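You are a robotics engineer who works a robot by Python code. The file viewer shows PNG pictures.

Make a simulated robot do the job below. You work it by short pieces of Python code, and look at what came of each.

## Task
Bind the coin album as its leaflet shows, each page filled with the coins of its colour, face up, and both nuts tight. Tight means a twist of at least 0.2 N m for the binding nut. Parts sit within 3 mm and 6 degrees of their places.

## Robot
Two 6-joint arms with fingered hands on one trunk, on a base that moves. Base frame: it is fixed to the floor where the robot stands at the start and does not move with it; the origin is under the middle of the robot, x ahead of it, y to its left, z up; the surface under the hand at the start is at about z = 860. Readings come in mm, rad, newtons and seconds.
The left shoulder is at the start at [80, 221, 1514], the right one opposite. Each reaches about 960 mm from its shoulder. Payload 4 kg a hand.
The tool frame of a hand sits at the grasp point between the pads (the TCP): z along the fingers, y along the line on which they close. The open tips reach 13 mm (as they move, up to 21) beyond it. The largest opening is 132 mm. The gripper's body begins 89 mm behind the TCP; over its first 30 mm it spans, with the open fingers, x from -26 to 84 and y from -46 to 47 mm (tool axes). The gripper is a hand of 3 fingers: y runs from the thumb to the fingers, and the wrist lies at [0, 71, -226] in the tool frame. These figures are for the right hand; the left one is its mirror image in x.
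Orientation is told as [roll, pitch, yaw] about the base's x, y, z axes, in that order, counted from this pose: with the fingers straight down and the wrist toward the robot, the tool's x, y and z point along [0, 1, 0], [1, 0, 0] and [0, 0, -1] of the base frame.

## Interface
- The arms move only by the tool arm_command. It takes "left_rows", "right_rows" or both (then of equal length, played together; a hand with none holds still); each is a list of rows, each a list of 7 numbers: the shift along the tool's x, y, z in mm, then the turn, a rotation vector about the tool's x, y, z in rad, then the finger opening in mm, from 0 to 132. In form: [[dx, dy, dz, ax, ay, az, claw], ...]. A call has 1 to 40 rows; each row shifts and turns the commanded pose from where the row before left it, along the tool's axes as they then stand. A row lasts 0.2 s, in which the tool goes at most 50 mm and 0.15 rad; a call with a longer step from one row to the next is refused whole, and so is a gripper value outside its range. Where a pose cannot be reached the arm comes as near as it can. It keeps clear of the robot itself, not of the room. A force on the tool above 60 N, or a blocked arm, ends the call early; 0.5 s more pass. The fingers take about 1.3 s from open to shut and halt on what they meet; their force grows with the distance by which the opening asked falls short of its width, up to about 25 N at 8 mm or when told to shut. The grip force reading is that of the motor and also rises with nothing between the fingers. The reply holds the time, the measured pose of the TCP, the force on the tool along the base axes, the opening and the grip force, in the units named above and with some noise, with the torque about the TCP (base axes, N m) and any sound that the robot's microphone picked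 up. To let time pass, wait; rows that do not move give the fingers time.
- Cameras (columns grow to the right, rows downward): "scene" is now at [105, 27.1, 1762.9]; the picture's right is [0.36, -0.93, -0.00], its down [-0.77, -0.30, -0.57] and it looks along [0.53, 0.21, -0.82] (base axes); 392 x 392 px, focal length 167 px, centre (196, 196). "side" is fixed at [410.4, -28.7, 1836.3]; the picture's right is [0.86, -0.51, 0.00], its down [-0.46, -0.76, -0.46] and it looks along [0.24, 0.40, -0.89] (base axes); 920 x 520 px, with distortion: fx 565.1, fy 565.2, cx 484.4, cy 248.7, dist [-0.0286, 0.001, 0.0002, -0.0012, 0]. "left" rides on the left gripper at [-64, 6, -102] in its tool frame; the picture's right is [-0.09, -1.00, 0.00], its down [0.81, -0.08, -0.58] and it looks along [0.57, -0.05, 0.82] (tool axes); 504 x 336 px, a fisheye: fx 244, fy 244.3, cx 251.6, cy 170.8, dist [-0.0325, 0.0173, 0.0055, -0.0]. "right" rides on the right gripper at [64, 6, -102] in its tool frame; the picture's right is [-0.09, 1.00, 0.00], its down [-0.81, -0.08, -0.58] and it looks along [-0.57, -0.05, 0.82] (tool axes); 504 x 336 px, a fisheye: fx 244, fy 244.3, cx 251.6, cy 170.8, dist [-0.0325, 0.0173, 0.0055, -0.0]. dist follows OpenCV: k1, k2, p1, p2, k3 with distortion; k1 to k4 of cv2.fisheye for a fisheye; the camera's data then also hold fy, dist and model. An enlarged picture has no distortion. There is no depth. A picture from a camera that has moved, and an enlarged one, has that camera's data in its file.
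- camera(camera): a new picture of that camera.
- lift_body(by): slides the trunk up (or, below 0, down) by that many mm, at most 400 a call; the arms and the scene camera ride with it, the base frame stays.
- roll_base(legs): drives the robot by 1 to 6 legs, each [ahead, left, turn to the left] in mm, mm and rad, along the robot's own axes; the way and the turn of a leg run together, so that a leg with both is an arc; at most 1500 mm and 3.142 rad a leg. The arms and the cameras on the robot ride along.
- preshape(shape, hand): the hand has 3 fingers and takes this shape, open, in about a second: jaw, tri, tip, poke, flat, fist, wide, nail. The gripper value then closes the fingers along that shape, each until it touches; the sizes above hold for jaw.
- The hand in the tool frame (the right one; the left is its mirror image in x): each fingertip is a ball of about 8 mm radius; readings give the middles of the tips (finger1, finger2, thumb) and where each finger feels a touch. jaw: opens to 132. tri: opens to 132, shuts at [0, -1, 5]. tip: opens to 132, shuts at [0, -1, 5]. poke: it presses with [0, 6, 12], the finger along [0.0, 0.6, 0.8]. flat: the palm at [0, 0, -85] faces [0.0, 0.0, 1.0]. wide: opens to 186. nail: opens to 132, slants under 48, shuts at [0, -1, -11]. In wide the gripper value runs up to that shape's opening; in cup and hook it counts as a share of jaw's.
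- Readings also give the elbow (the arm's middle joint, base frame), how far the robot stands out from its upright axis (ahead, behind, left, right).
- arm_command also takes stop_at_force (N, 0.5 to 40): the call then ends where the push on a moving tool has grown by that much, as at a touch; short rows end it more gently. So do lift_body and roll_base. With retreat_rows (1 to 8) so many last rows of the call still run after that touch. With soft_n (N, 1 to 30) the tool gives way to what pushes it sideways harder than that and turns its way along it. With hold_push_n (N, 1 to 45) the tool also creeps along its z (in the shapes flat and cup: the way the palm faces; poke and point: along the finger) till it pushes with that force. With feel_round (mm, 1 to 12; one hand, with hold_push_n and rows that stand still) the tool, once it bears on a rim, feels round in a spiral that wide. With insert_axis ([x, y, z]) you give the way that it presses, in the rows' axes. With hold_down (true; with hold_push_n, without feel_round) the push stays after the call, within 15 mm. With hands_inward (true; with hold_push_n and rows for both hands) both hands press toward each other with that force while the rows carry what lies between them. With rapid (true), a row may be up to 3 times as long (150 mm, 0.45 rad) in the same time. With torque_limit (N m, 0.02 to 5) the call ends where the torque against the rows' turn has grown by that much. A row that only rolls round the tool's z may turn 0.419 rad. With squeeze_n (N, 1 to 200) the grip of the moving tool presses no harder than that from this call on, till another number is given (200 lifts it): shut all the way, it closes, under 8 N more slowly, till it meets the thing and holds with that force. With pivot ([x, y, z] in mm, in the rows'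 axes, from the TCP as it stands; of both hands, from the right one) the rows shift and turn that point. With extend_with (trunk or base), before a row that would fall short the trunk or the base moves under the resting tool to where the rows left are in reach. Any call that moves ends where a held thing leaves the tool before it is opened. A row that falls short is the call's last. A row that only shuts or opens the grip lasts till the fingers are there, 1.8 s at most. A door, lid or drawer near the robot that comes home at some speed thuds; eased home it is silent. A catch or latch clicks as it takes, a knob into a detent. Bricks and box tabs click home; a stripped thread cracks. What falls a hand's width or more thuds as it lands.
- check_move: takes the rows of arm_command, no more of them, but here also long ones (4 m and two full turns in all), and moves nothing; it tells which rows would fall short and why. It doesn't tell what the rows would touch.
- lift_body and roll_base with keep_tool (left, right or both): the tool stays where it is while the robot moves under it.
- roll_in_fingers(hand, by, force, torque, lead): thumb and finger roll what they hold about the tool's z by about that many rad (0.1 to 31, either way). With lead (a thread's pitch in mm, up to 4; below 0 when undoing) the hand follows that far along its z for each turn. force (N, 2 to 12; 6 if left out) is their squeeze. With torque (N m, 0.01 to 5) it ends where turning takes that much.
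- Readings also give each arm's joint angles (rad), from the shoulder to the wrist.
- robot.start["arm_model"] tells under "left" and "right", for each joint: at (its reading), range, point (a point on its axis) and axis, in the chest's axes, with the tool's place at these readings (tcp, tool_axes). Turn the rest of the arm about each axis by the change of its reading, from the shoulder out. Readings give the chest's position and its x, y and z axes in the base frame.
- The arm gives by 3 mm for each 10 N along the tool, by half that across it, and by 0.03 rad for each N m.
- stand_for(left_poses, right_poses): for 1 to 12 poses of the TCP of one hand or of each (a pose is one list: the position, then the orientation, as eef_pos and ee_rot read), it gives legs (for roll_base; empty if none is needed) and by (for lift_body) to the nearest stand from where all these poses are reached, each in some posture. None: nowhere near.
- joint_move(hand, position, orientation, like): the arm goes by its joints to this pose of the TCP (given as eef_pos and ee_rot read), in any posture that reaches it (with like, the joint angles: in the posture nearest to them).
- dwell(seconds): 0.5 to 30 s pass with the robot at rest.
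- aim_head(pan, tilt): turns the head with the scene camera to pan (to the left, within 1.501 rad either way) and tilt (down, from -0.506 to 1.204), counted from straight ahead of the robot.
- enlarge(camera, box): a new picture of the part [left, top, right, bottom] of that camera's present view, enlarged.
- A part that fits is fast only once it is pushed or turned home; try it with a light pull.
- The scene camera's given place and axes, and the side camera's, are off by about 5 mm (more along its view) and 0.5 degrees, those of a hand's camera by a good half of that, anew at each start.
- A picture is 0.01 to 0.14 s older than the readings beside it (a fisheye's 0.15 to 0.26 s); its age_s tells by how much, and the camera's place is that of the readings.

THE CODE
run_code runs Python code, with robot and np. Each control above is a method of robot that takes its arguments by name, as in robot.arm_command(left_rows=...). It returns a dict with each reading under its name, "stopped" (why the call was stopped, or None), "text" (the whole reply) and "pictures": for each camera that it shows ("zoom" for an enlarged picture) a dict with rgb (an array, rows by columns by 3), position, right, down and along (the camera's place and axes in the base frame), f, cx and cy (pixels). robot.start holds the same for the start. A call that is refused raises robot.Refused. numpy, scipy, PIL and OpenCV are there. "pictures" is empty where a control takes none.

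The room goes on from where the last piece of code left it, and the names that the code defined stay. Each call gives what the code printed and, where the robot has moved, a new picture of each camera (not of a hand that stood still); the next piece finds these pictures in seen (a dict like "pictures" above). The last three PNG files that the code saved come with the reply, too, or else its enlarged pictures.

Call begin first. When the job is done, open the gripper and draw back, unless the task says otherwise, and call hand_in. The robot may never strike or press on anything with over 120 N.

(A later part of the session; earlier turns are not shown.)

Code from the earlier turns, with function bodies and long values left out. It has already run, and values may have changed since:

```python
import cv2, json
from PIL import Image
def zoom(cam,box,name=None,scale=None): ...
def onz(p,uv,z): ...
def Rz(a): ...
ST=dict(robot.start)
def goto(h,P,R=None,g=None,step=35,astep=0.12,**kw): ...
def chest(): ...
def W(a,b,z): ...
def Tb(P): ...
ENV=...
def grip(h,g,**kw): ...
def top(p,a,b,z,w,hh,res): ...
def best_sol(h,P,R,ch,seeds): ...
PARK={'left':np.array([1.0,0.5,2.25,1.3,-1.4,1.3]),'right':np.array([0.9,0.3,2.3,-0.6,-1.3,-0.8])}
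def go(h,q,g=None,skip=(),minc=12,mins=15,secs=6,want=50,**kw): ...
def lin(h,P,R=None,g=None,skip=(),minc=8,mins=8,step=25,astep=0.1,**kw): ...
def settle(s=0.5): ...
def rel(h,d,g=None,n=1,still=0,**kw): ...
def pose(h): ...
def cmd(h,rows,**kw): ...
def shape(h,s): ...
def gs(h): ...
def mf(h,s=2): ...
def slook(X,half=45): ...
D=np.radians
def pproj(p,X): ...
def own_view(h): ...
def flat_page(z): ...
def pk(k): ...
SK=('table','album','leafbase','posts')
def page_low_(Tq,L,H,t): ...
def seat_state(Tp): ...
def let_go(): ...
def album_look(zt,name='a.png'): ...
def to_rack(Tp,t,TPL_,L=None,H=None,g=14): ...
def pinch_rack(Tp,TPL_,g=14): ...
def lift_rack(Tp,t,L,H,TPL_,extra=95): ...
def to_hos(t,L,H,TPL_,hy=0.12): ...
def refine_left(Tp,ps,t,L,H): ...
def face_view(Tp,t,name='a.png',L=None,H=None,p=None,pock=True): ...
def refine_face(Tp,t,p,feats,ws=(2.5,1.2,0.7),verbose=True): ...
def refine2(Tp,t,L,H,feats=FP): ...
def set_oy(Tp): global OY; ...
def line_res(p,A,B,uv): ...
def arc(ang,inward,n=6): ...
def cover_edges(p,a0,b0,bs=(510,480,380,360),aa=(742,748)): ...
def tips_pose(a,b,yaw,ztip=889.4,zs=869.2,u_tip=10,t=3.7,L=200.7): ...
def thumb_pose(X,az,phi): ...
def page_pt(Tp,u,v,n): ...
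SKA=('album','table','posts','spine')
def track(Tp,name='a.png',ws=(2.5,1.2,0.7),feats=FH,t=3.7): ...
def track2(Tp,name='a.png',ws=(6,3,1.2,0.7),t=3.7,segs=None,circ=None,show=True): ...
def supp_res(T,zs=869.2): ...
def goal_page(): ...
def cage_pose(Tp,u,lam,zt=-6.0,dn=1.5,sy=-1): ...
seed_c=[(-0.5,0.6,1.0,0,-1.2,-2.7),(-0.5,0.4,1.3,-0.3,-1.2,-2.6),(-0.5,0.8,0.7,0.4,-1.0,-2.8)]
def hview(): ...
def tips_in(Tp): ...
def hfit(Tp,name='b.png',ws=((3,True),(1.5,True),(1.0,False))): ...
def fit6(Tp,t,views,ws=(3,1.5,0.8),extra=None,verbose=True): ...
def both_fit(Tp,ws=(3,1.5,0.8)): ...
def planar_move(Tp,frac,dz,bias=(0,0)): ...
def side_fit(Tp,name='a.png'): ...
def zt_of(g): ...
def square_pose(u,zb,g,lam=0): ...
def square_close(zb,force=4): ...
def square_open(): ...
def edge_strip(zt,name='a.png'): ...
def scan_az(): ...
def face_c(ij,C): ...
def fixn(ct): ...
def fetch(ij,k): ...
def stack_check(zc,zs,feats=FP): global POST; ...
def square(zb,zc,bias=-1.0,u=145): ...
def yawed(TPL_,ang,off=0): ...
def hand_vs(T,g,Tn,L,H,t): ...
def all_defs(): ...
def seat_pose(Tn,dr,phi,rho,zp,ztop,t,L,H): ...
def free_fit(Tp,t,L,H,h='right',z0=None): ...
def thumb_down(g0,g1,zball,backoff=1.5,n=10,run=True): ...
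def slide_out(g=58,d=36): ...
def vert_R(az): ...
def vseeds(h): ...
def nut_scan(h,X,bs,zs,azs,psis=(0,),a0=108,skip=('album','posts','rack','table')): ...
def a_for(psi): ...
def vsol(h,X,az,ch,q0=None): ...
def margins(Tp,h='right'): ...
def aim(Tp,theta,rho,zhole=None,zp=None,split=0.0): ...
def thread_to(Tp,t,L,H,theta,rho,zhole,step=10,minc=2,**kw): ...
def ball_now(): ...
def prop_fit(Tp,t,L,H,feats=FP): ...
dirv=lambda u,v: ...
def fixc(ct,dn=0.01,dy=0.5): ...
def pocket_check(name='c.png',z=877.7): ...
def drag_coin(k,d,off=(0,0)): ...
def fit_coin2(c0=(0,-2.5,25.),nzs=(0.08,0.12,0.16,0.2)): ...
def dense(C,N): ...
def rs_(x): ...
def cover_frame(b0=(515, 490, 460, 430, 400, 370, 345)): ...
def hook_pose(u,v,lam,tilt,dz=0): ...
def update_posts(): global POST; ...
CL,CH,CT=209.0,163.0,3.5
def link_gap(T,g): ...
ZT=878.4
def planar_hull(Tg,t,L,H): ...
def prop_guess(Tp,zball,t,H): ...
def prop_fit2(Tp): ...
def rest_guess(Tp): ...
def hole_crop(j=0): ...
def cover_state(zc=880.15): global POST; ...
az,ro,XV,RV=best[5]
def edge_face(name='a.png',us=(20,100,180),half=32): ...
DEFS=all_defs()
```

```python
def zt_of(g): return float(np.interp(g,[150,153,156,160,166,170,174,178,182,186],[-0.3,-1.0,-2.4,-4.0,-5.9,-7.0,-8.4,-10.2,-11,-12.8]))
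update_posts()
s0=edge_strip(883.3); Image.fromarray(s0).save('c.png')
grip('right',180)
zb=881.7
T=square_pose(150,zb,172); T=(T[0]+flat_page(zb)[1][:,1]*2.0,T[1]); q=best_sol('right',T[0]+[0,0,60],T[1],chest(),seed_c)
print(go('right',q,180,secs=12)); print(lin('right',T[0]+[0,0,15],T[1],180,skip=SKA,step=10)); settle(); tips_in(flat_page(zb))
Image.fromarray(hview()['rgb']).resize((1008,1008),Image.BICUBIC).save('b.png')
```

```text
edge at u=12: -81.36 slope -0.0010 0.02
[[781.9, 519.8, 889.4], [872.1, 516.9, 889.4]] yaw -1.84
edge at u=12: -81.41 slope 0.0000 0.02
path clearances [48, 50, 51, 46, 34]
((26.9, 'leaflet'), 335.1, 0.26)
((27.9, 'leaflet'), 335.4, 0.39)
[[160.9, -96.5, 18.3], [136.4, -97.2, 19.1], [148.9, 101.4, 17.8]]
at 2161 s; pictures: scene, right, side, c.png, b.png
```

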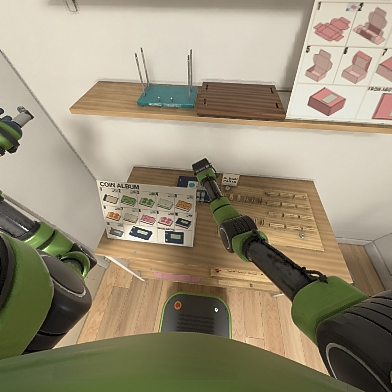

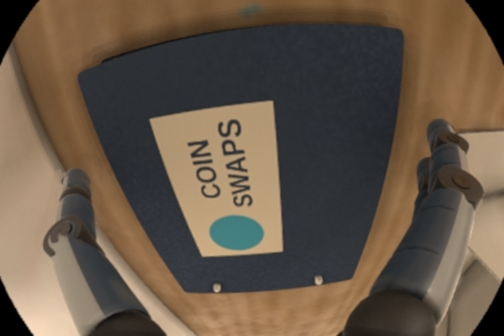

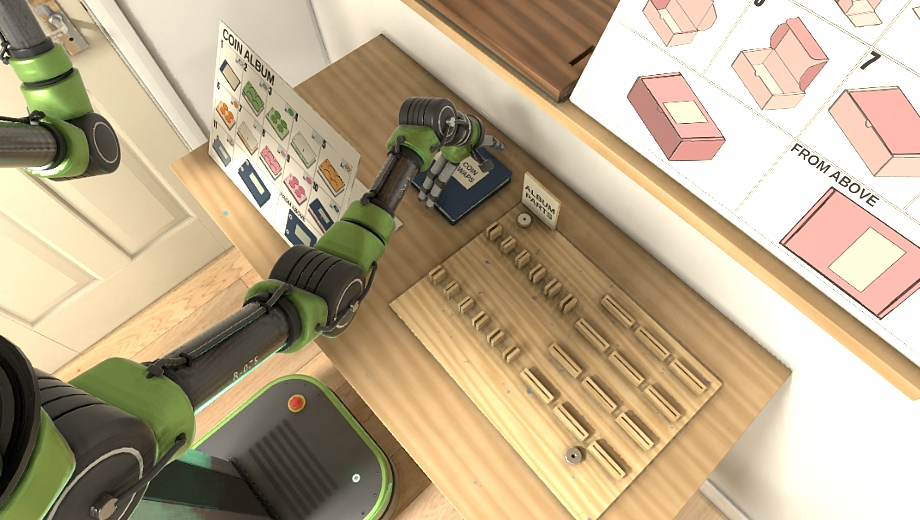

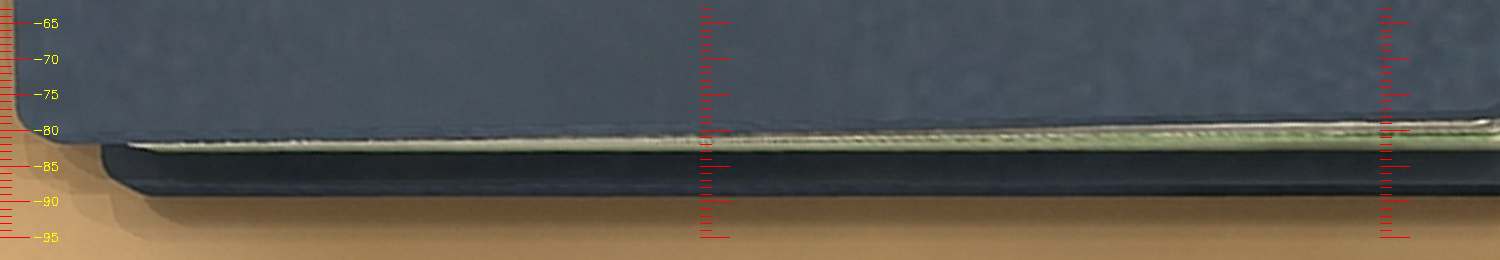

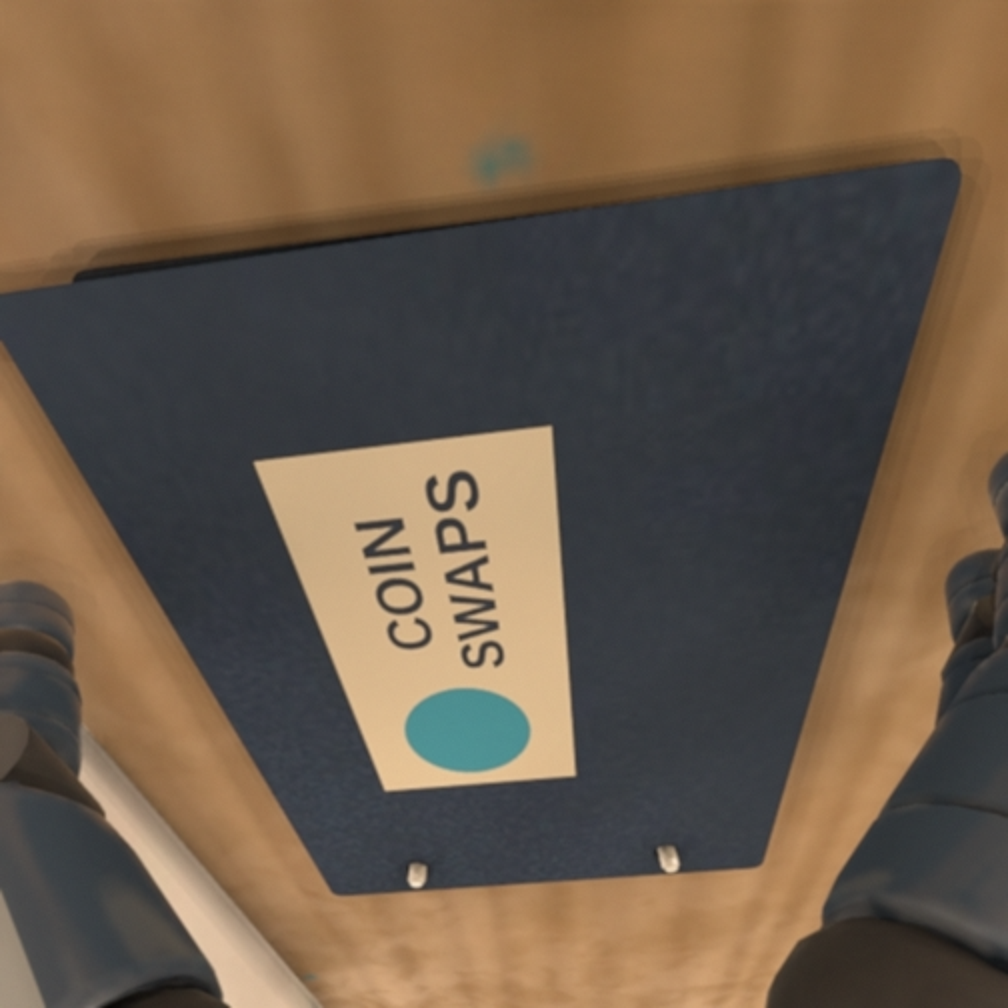

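```python
P,R=pose('right'); rel('right',[0,0,zb+zt_of(176)-P[2]],n=8,stop_at_force=2); settle(); gp=176; grip('right',176,squeeze_n=4); settle(); tips_in(flat_page(zb))
for g in(172,169,166,163):
    dz=zt_of(g)-zt_of(gp); cmd('right',[[0,0,-dz,0,0,0,g],[0,0,0,0,0,0,g]]); gp=g
settle(); gs('right'); cmd('right',[[0,0,0,0,0,0,158]]*3); settle(); gs('right'); print(mf('right',1)); tips_in(flat_page(zb))
s1=edge_strip(883.3); Image.fromarray(np.vstack([s0,s1])).save('c.png')
Image.fromarray(hview()['rgb']).resize((1008,1008),Image.BICUBIC).save('b.png')
```

```text
[[160.9, -93.9, -0.1], [136.9, -94.5, 0.1], [148.5, 100.2, 0.9]]
w 159.6 g 0.1 tips [[12.2, 90.3, -4.0], [-11.0, 90.1, -5.5], [-0.2, -91.4, -5.8]] touch None F [0.1, 1.2, -0.3]
w 160.1 g 4.0 tips [[11.3, 87.6, -2.7], [-12.2, 87.4, -4.5], [-0.1, -89.0, -4.4]] touch [[11.3, 80.3, -5.8], [-12.1, 81.5, -5.8], [0.2, -80.7, -5.7]] F [0.4, 0.6, 1.7]
[-0.188 -0.1    1.7  ]
[[160.0, -85.6, -1.9], [136.5, -85.3, -0.0], [149.2, 91.1, -1.0]]
at 2172 s; pictures: scene, right, side, c.png, b.png
```

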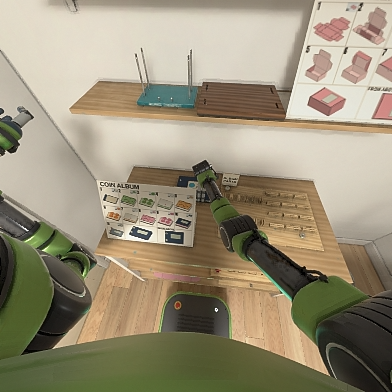

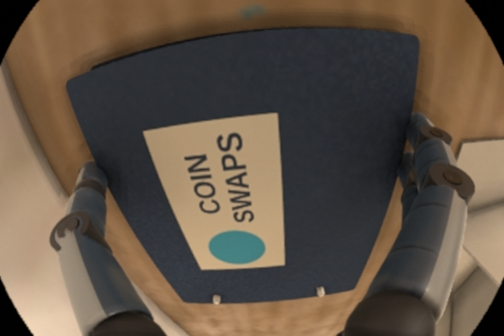

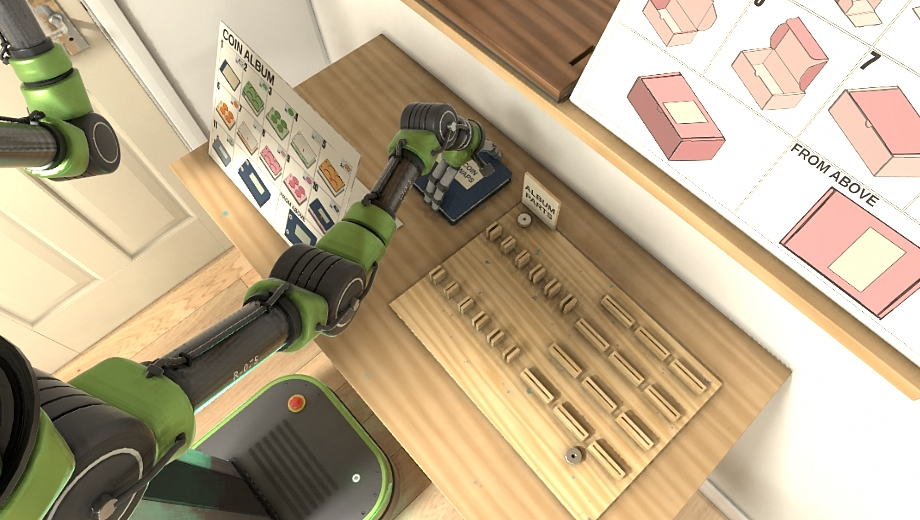

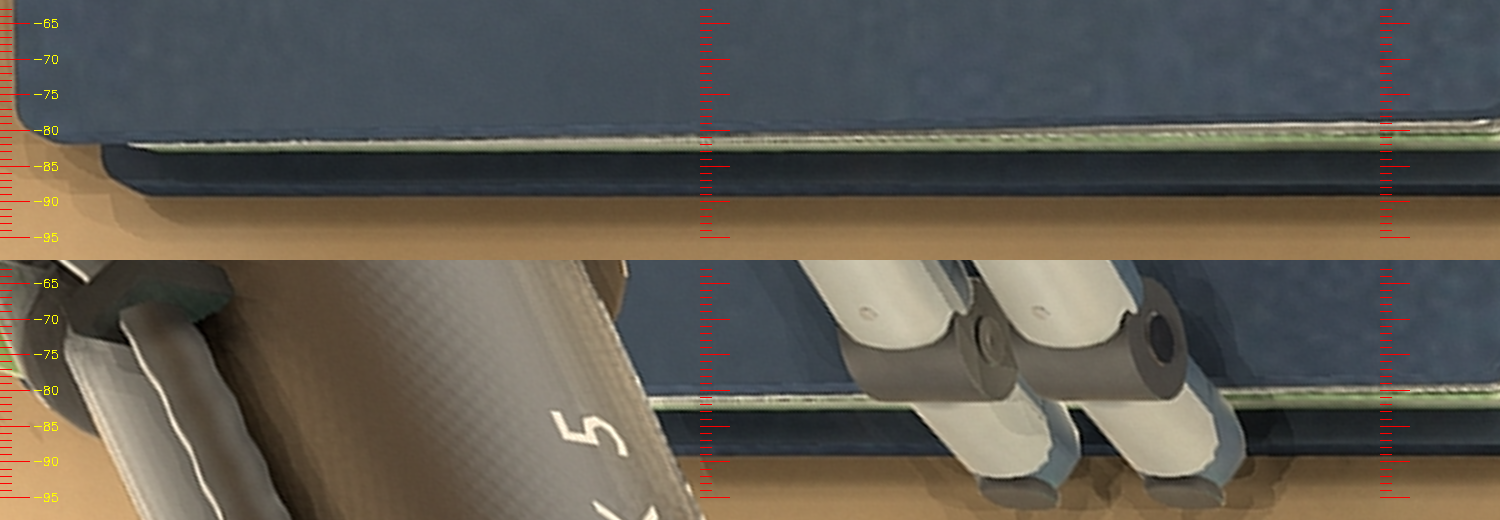

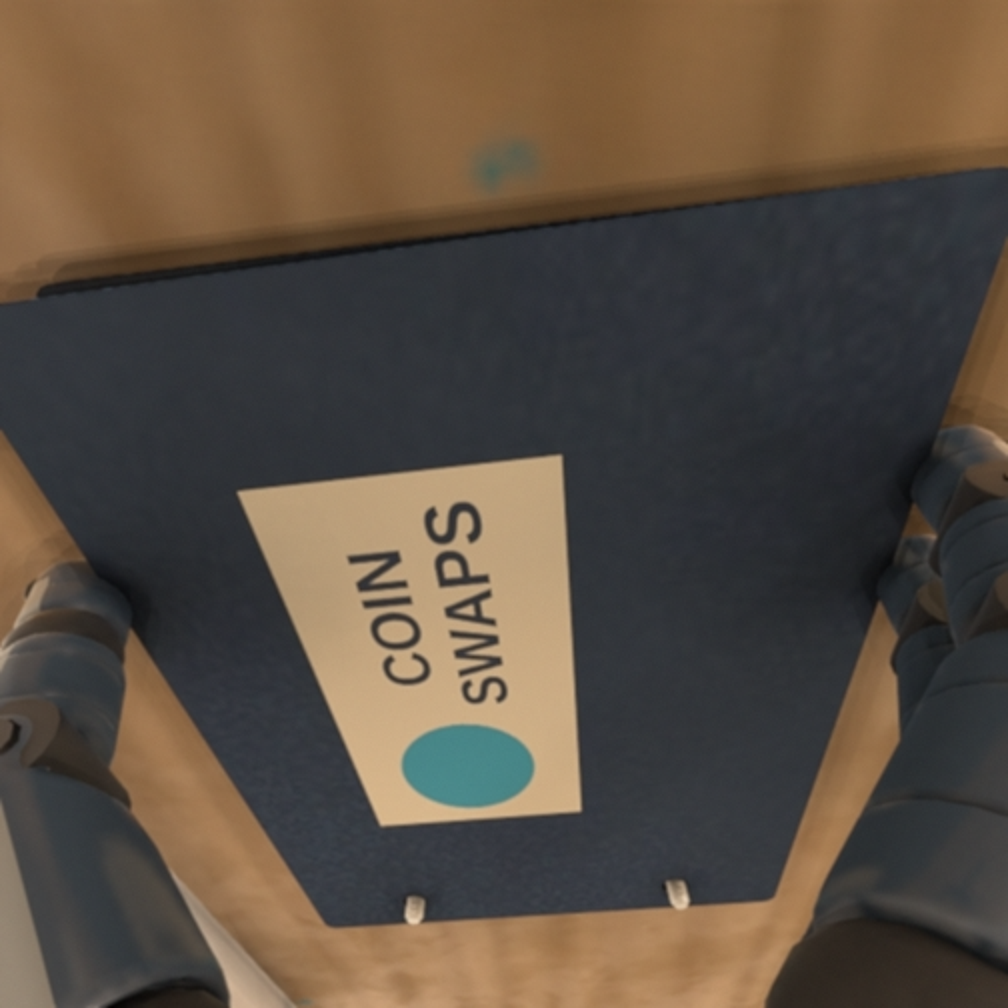

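```python
Tf=flat_page(zb); P,R=pose('right'); C=page_pt(Tf,12,0,0); Q=Rz(D(-0.6))
print((Q@Tf[1][:,0])@Tf[1])
P2=C+Q@(P-C)-Tf[1][:,1]*0.7; print((P2-P)@Tf[1])
goto('right',P2,Q@R,158,step=0.6); settle(); print(mf('right',1)); tips_in(Tf)
s2=edge_strip(883.3); Image.fromarray(np.vstack([s0,s1,s2])).save('c.png')
```

```text
[ 1.   -0.01  0.  ]
[ 0.014 -2.134  0.   ]
[ 0.655 -0.983  1.52 ]
[[160.6, -86.2, -1.6], [136.2, -85.9, -1.4], [149.0, 88.2, -1.2]]
at 2175 s; pictures: scene, side, c.png
```

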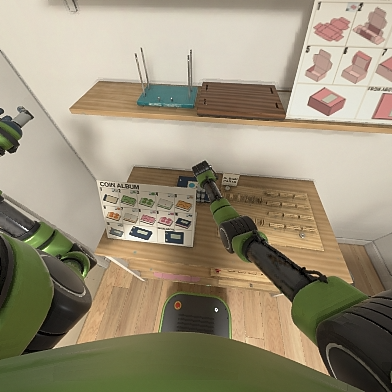

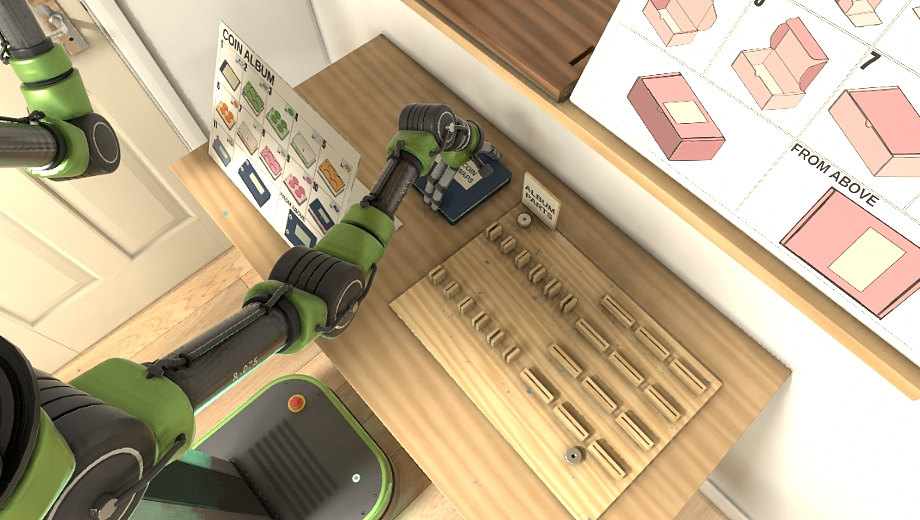

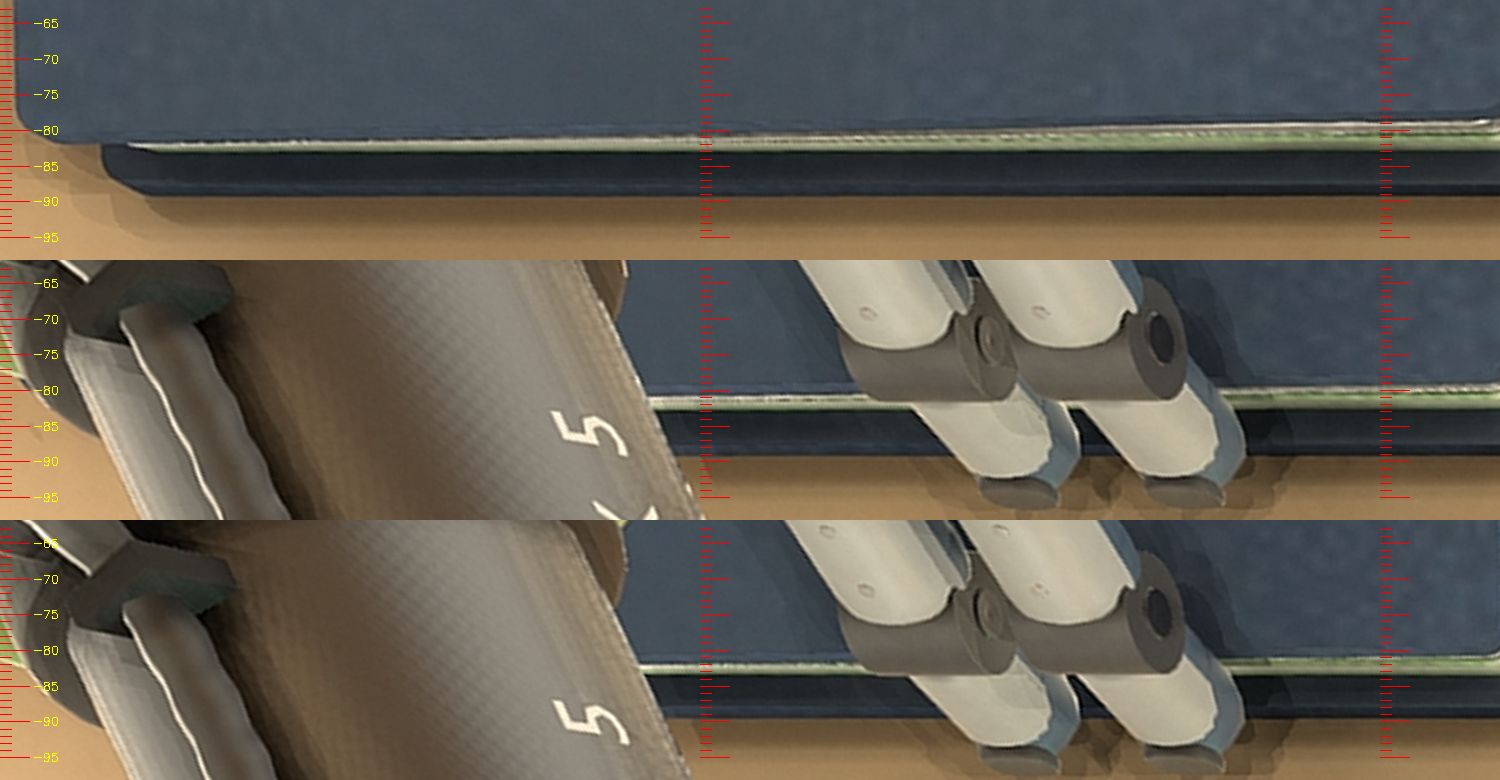

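```python
P,R=pose('right'); Q=Rz(D(-0.35)); P2=C+Q@(P-C)
goto('right',P2,Q@R,158,step=0.5); settle(); print(mf('right',1))
s3=edge_strip(883.3)
cmd('right',[[0,0,0,0,0,0,g] for g in(169,176,182,182)],squeeze_n=200); settle(); rel('right',[0,0,20],n=4); settle()
print(lin('right',pose('right')[0]+[0,0,40],None,182,skip=SKA,step=10)); print(go('right',PARK['right'],182,secs=10)); shape('right','jaw'); grip('right',30)
update_posts()
s4=edge_strip(883.3); Image.fromarray(np.vstack([s0,s3,s4])).save('c.png')
```

```text
[0.466 0.149 0.92 ]
((24.7, 'leaflet'), 335.3, 0.38)
path clearances [32, 43, 49, 51, 46]
((24.5, 'leaflet'), 335.5, 0.27)
edge at u=12: -81.64 slope -0.0006 0.03
[[781.7, 520.1, 889.4], [871.9, 517.1, 889.4]] yaw -1.87
edge at u=12: -81.47 slope -0.0006 0.02
at 2194 s; pictures: scene, right, side, c.png
```

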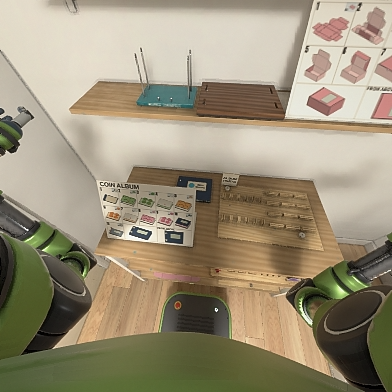

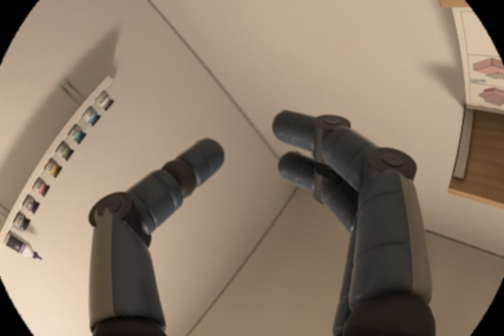

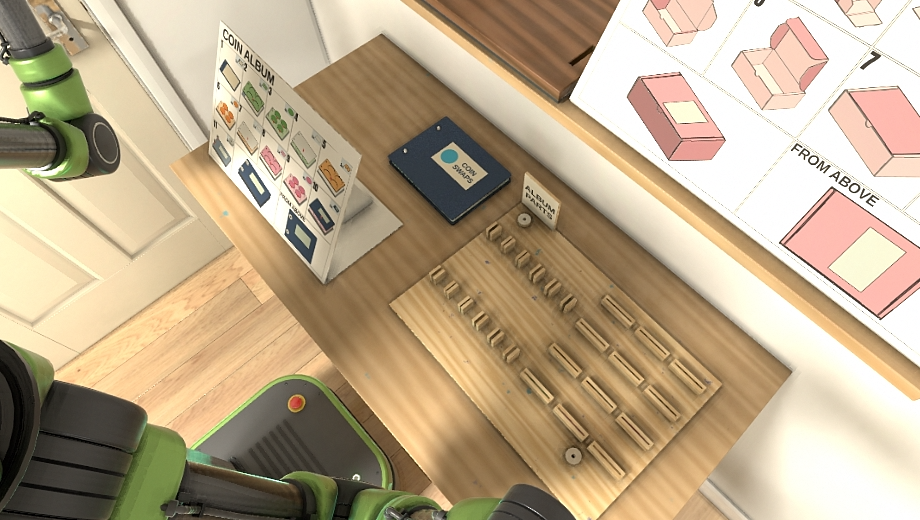

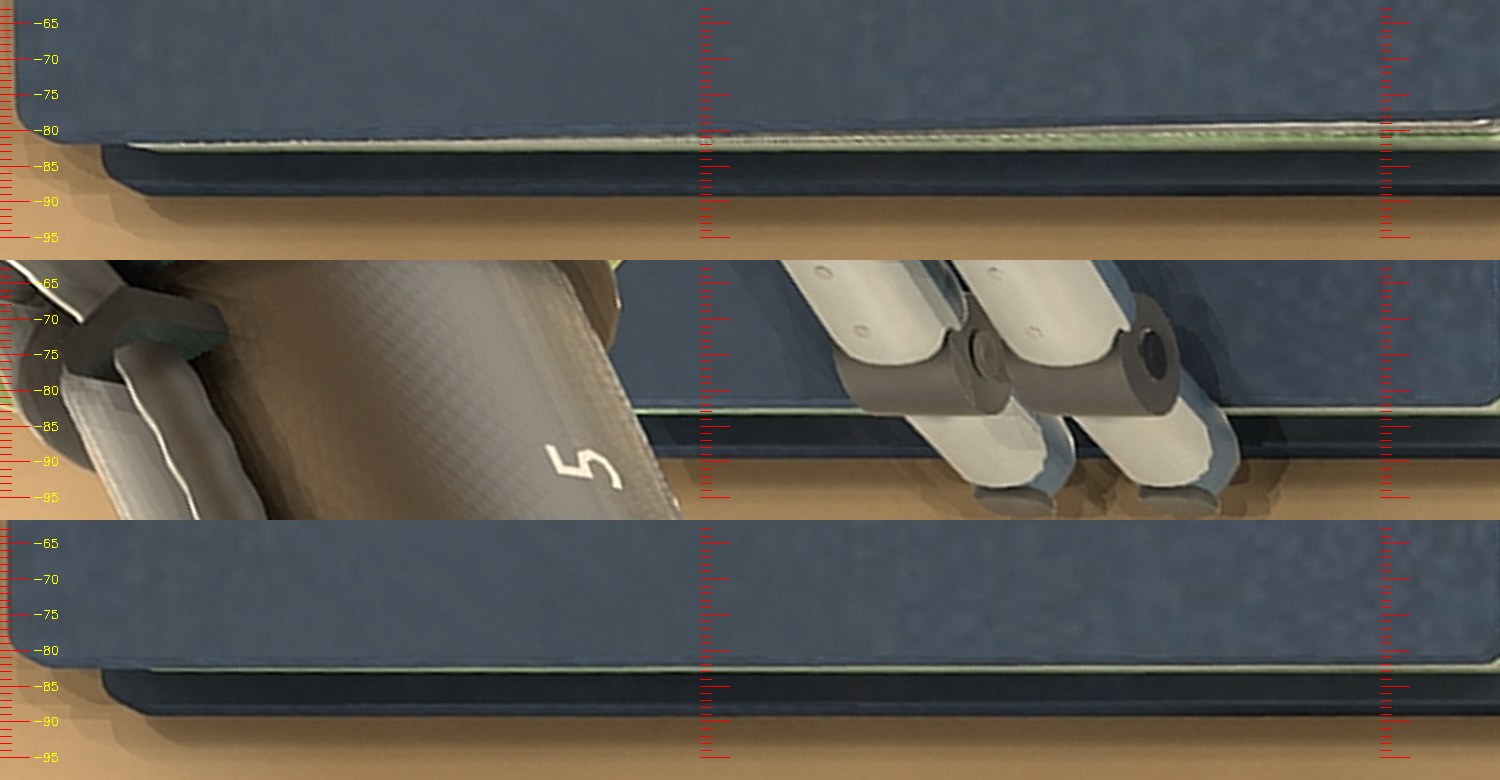

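```python
ims=[]
for X in (W(596,-121,875),W(845,238,875)):
    p=slook(X,22); ims.append(p['rgb']); print(p['rgb'].shape)
Image.fromarray(np.vstack(ims)).save('a.png')
p=zoom('scene',[95,205,165,250],'b.png',1.5)
p=zoom('side',[200,125,290,215],'c.png',1.5)
```

```text
(518, 920, 3)
(518, 920, 3)
at 2194 s; pictures: a.png, b.png, c.png
```

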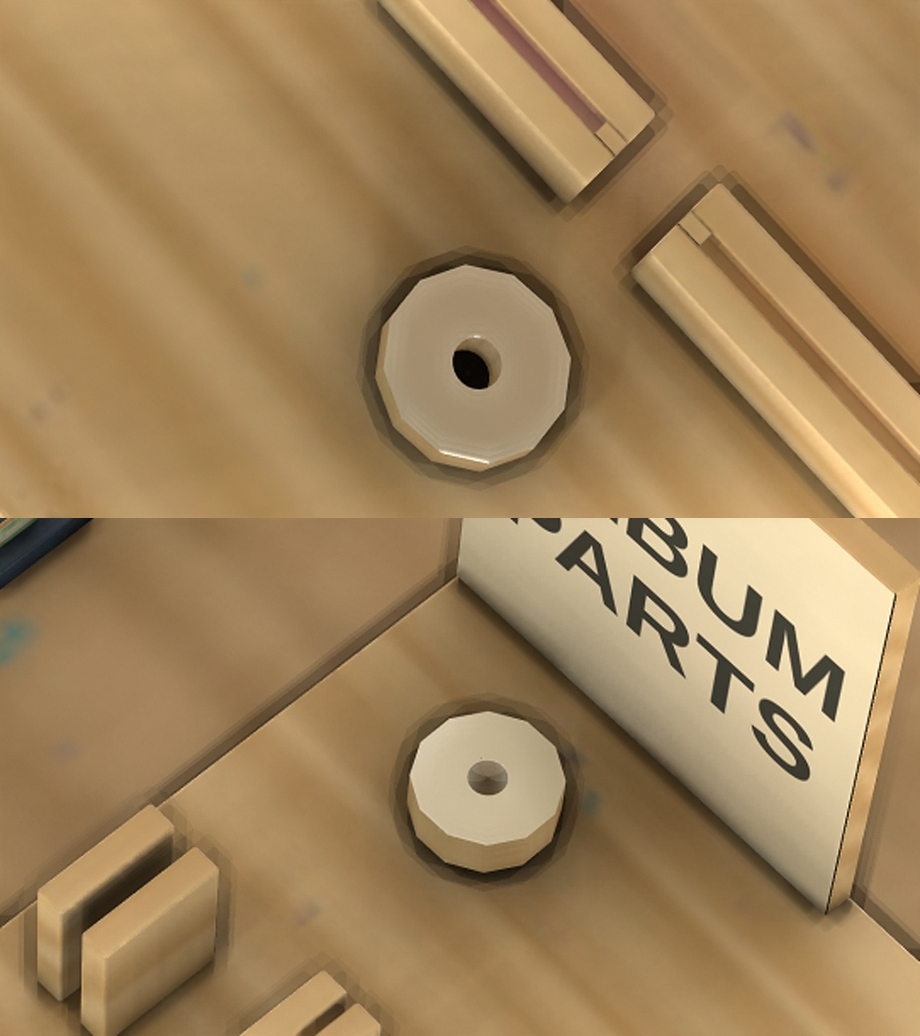

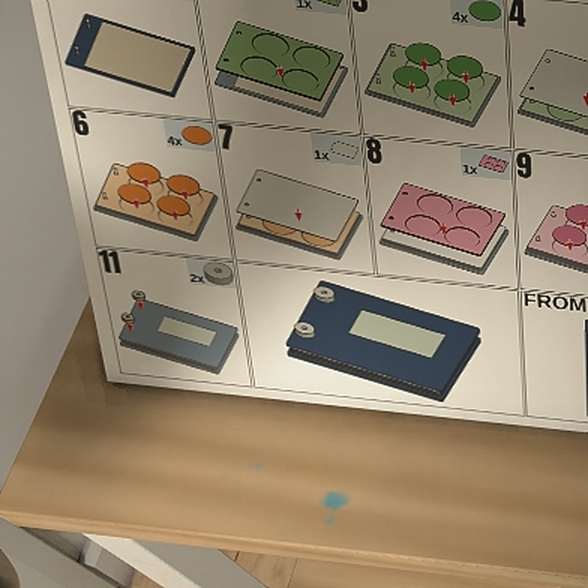

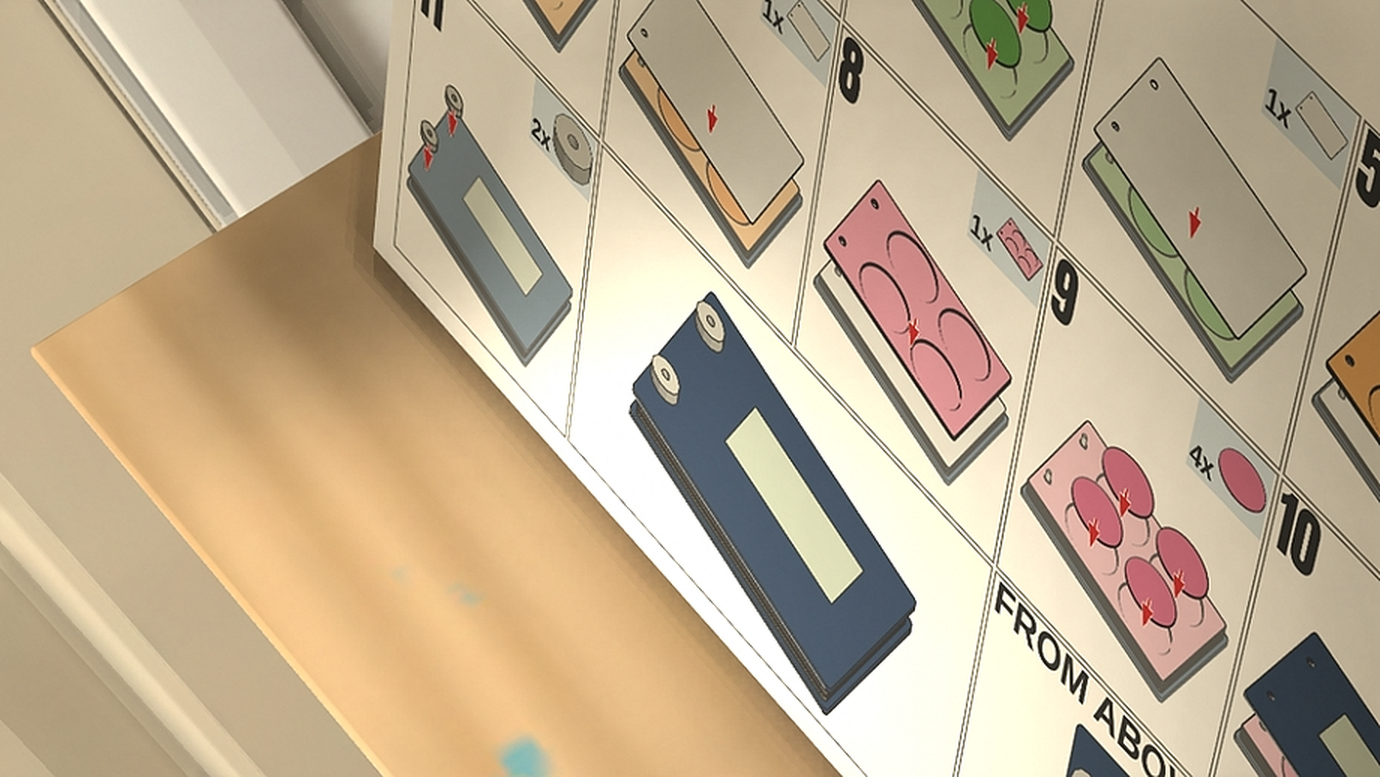

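```python
p1=slook(W(596,-121,875),22); p2=slook(W(845,238,875),22)
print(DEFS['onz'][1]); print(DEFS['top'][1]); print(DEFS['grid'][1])
def tz(p,uv,z): return Tb(onz(p,np.array(uv,float),z)).round(1)
# nut 2: bottom vertex at board level, vertex above it
b=onz(p2,np.array([485,872-518.]),868.6); 
for z in np.arange(876,884,1.): print(z,pproj(p2,np.array([b[0],b[1],z])).round(1))
for z in (879,880):
    print('n2',tz(p2,(488,777-518),z),[np.linalg.norm(tz(p2,v,z)-tz(p2,(488,777-518),z)).round(1) for v in [(488,712-518),(565,777-518),(488,842-518),(410,777-518)]])
    print('n1',tz(p1,(477,362),z),[np.linalg.norm(tz(p1,v,z)-tz(p1,(477,362),z)).round(1) for v in [(466,265),(570,358),(490,461),(385,367)]])
print('sign',tz(p2,(458,577-518),868.6),tz(p2,(827,913-518),868.6))
print('block',tz(p2,(108,1036-518),868.6),tz(p2,(217,945-518),868.6))
print('slots',tz(p1,(568,203),868.6),tz(p1,(634,278),868.6))
```

```text
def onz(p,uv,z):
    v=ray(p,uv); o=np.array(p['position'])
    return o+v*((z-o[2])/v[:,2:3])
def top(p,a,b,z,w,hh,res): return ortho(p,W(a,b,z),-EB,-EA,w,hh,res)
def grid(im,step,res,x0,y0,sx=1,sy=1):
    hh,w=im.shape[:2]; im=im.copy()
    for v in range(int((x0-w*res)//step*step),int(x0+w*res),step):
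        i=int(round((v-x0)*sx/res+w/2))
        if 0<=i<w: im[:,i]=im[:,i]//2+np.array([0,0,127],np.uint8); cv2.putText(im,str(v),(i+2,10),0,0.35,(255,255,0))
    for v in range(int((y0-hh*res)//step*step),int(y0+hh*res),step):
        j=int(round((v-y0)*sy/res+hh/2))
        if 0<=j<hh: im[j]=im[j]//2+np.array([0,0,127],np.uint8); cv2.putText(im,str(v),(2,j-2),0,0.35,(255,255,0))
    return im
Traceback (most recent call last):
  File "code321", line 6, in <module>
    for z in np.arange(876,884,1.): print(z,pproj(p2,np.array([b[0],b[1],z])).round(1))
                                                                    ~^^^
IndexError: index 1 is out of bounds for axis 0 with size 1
at 2194 s; pictures: 2702_zoom.png, 2703_zoom.png
```

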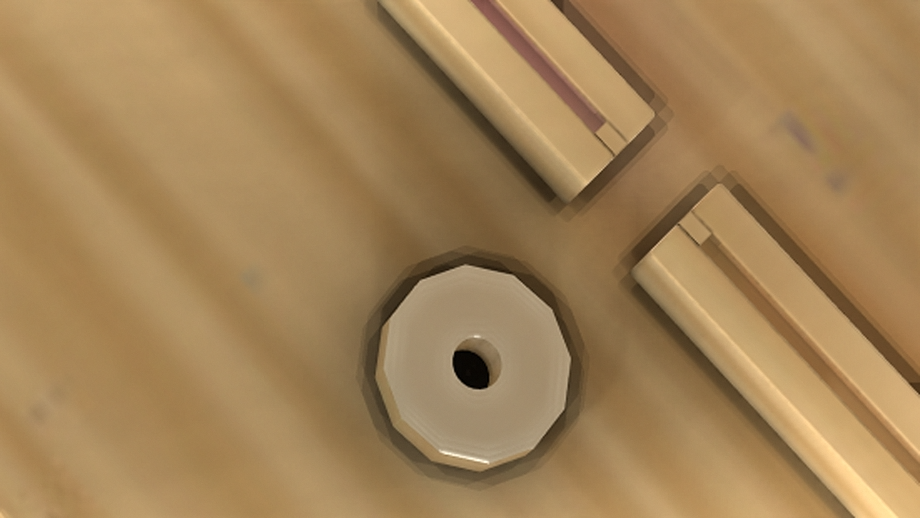

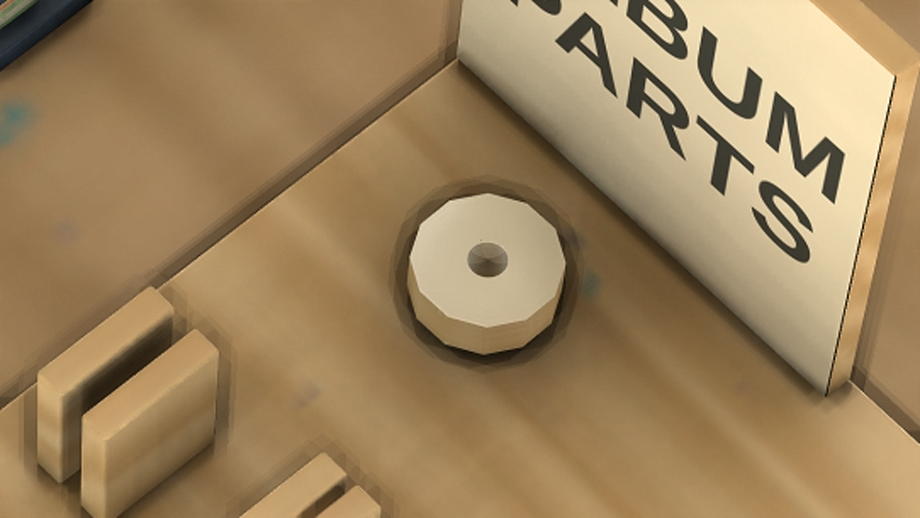

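```python
def tz(p,uv,z): return Tb(onz(p,np.array(uv,float),z)[0]).round(1)
b=onz(p2,np.array([485,354.]),868.6)[0]
for z in np.arange(876,884,1.): print(z,pproj(p2,np.array([b[0],b[1],z])).round(1))
for z in (879,880):
    print('n2',tz(p2,(488,259),z),[np.linalg.norm(tz(p2,v,z)-tz(p2,(488,259),z)).round(1) for v in [(488,193),(565,261),(487,327),(410,259)]])
    print('n1',tz(p1,(477,362),z),[np.linalg.norm(tz(p1,v,z)-tz(p1,(477,362),z)).round(1) for v in [(466,265),(570,358),(490,461),(385,367)]])
print('sign',tz(p2,(458,59),868.6),tz(p2,(827,396),868.6))
print('block',tz(p2,(108,517),868.6),tz(p2,(217,430),868.6))
print('slots',tz(p1,(568,203),868.6),tz(p1,(634,278),868.6))
Image.fromarray(np.hstack([top(p1,596,-121,880,500,500,0.12),top(p2,845,238,880,500,500,0.12)])).save('a.png')
```

```text
876.0 [487.8 331.9]
877.0 [488.2 328.9]
878.0 [488.6 325.9]
879.0 [489.  322.8]
880.0 [489.4 319.8]
881.0 [489.7 316.8]
882.0 [490.1 313.8]
883.0 [490.5 310.7]
n2 [846.1 233.8 879. ] [np.float64(12.9), np.float64(12.9), np.float64(13.2), np.float64(13.0)]
n1 [ 586.4 -130.9  879. ] [np.float64(12.8), np.float64(13.0), np.float64(13.1), np.float64(12.8)]
n2 [845.6 233.4 880. ] [np.float64(12.9), np.float64(12.9), np.float64(13.1), np.float64(13.0)]
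n1 [ 586.2 -130.9  880. ] [np.float64(12.8), np.float64(13.0), np.float64(13.0), np.float64(12.8)]
sign [875.9 269.2 868.6] [872.9 179.8 868.6]
block [770.  246.5 868.6] [794.6 245.8 868.6]
slots [ 613.7 -125.7  868.6] [ 612.8 -138.9  868.6]
at 2194 s; pictures: a.png
```

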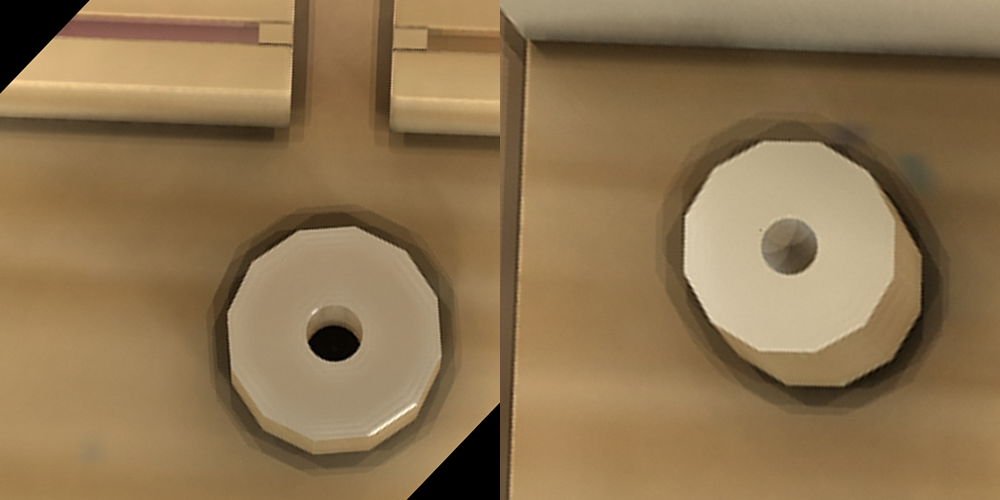

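```python
ims=[]
for s in ('nail','tip'):
    shape('right',s)
    for g in (48,40,35,30,25,20):
        grip('right',g); settle(); print(s,g,ST['right_width'],ST['right_fingertips'])
        if g in(35,25): ims.append(cv2.resize(own_view('right')['rgb'],(600,600)))
Image.fromarray(np.vstack([np.hstack(ims[:2]),np.hstack(ims[2:])])).save('a.png')
print(ST['text'])
for z in (920,930,940): print(z,pproj(p2,W(872.9,179.8,z)))
```

```text
nail 48 46.6 [[11.2, 32.3, -10.8], [-11.6, 32.0, -10.8], [0.4, -33.2, -12.7]]
nail 40 39.4 [[12.2, 28.1, -9.3], [-12.4, 27.7, -10.0], [0.3, -29.1, -12.5]]
nail 35 34.4 [[11.9, 25.0, -10.6], [-12.1, 25.3, -11.2], [-0.1, -26.3, -11.8]]
nail 30 31.0 [[11.3, 22.6, -10.9], [-11.5, 23.1, -12.1], [0.4, -23.6, -12.1]]
nail 25 24.8 [[12.3, 20.4, -11.5], [-11.9, 20.9, -11.7], [-0.2, -20.8, -11.7]]
nail 20 20.6 [[12.1, 18.9, -11.0], [-12.8, 18.7, -11.4], [-0.6, -19.3, -11.7]]
tip 48 47.7 [[12.0, 31.2, 4.8], [-11.8, 31.4, 4.4], [0.0, -33.0, 4.2]]
tip 40 40.3 [[12.2, 29.0, 5.3], [-12.0, 27.8, 5.1], [0.3, -28.9, 4.6]]
tip 35 35.2 [[12.2, 25.1, 5.2], [-11.9, 25.4, 4.9], [0.0, -27.6, 4.7]]
tip 30 28.5 [[12.1, 23.1, 5.8], [-11.7, 22.8, 4.3], [0.3, -23.3, 3.7]]
tip 25 24.9 [[12.3, 20.3, 4.8], [-11.6, 19.1, 5.8], [0.7, -20.8, 4.2]]
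tip 20 20.0 [[12.5, 18.5, 4.5], [-11.6, 18.3, 5.4], [-0.3, -18.6, 3.7]]
t: 2215.6
left_eef_pos: [405.1, 1043.7, 1403.5]
left_ee_rot: [-1.541, 0.117, 2.242]
left_contact_force: [1.1, -1.0, -0.4]
left_mean force: [0.1, -0.47, -0.13]
left_wrist_torque: [0.0, -0.01, 0.02]
left_width: 30.3
left_gripper_force: 0.0
left_shape: jaw
left_fingertips: [[-12.6, 23.0, 5.0], [11.9, 22.8, 5.3], [0.4, -24.7, 3.7]]
left_joint angles: [1.002, 0.511, 0.0, 2.251, 1.295, -1.407, 1.314]
left_elbow: [126.5, 806.1, 1099.4]
right_eef_pos: [581.6, -236.2, 1333.5]
right_ee_rot: [-1.736, -0.476, 1.004]
right_contact_force: [0.0, -1.0, 0.3]
right_mean force: [0.2, 0.15, -0.03]
right_wrist_torque: [0.0, 0.01, 0.03]
right_width: 20.0
right_gripper_force: 0.0
right_shape: tip
right_fingertips: [[12.5, 18.5, 4.5], [-11.6, 18.3, 5.4], [-0.3, -18.6, 3.7]]
right_joint angles: [0.897, 0.298, 0.0, 2.295, -0.606, -1.297, -0.794]
right_elbow: [269.8, 80.8, 1058.4]
trunk travel left (down, up): [-661.0, 179.0]
robot x, y, heading: [24.7, 369.8, 0.229]
stands out: [548.0, 290.0, 615.0, 742.0]
chest position: [29.4, 369.1, 1408.2]
chest axes: [[0.9742, 0.2256, -0.0017], [-0.2256, 0.9742, -0.0002], [0.0017, 0.0005, 1.0]]
head pan, tilt: [0.099, 0.951]
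stops so far: 1
920 [861.843 238.161]
930 [868.987 205.856]
940 [876.252 173.005]
at 2216 s; pictures: scene, right, side, a.png
```

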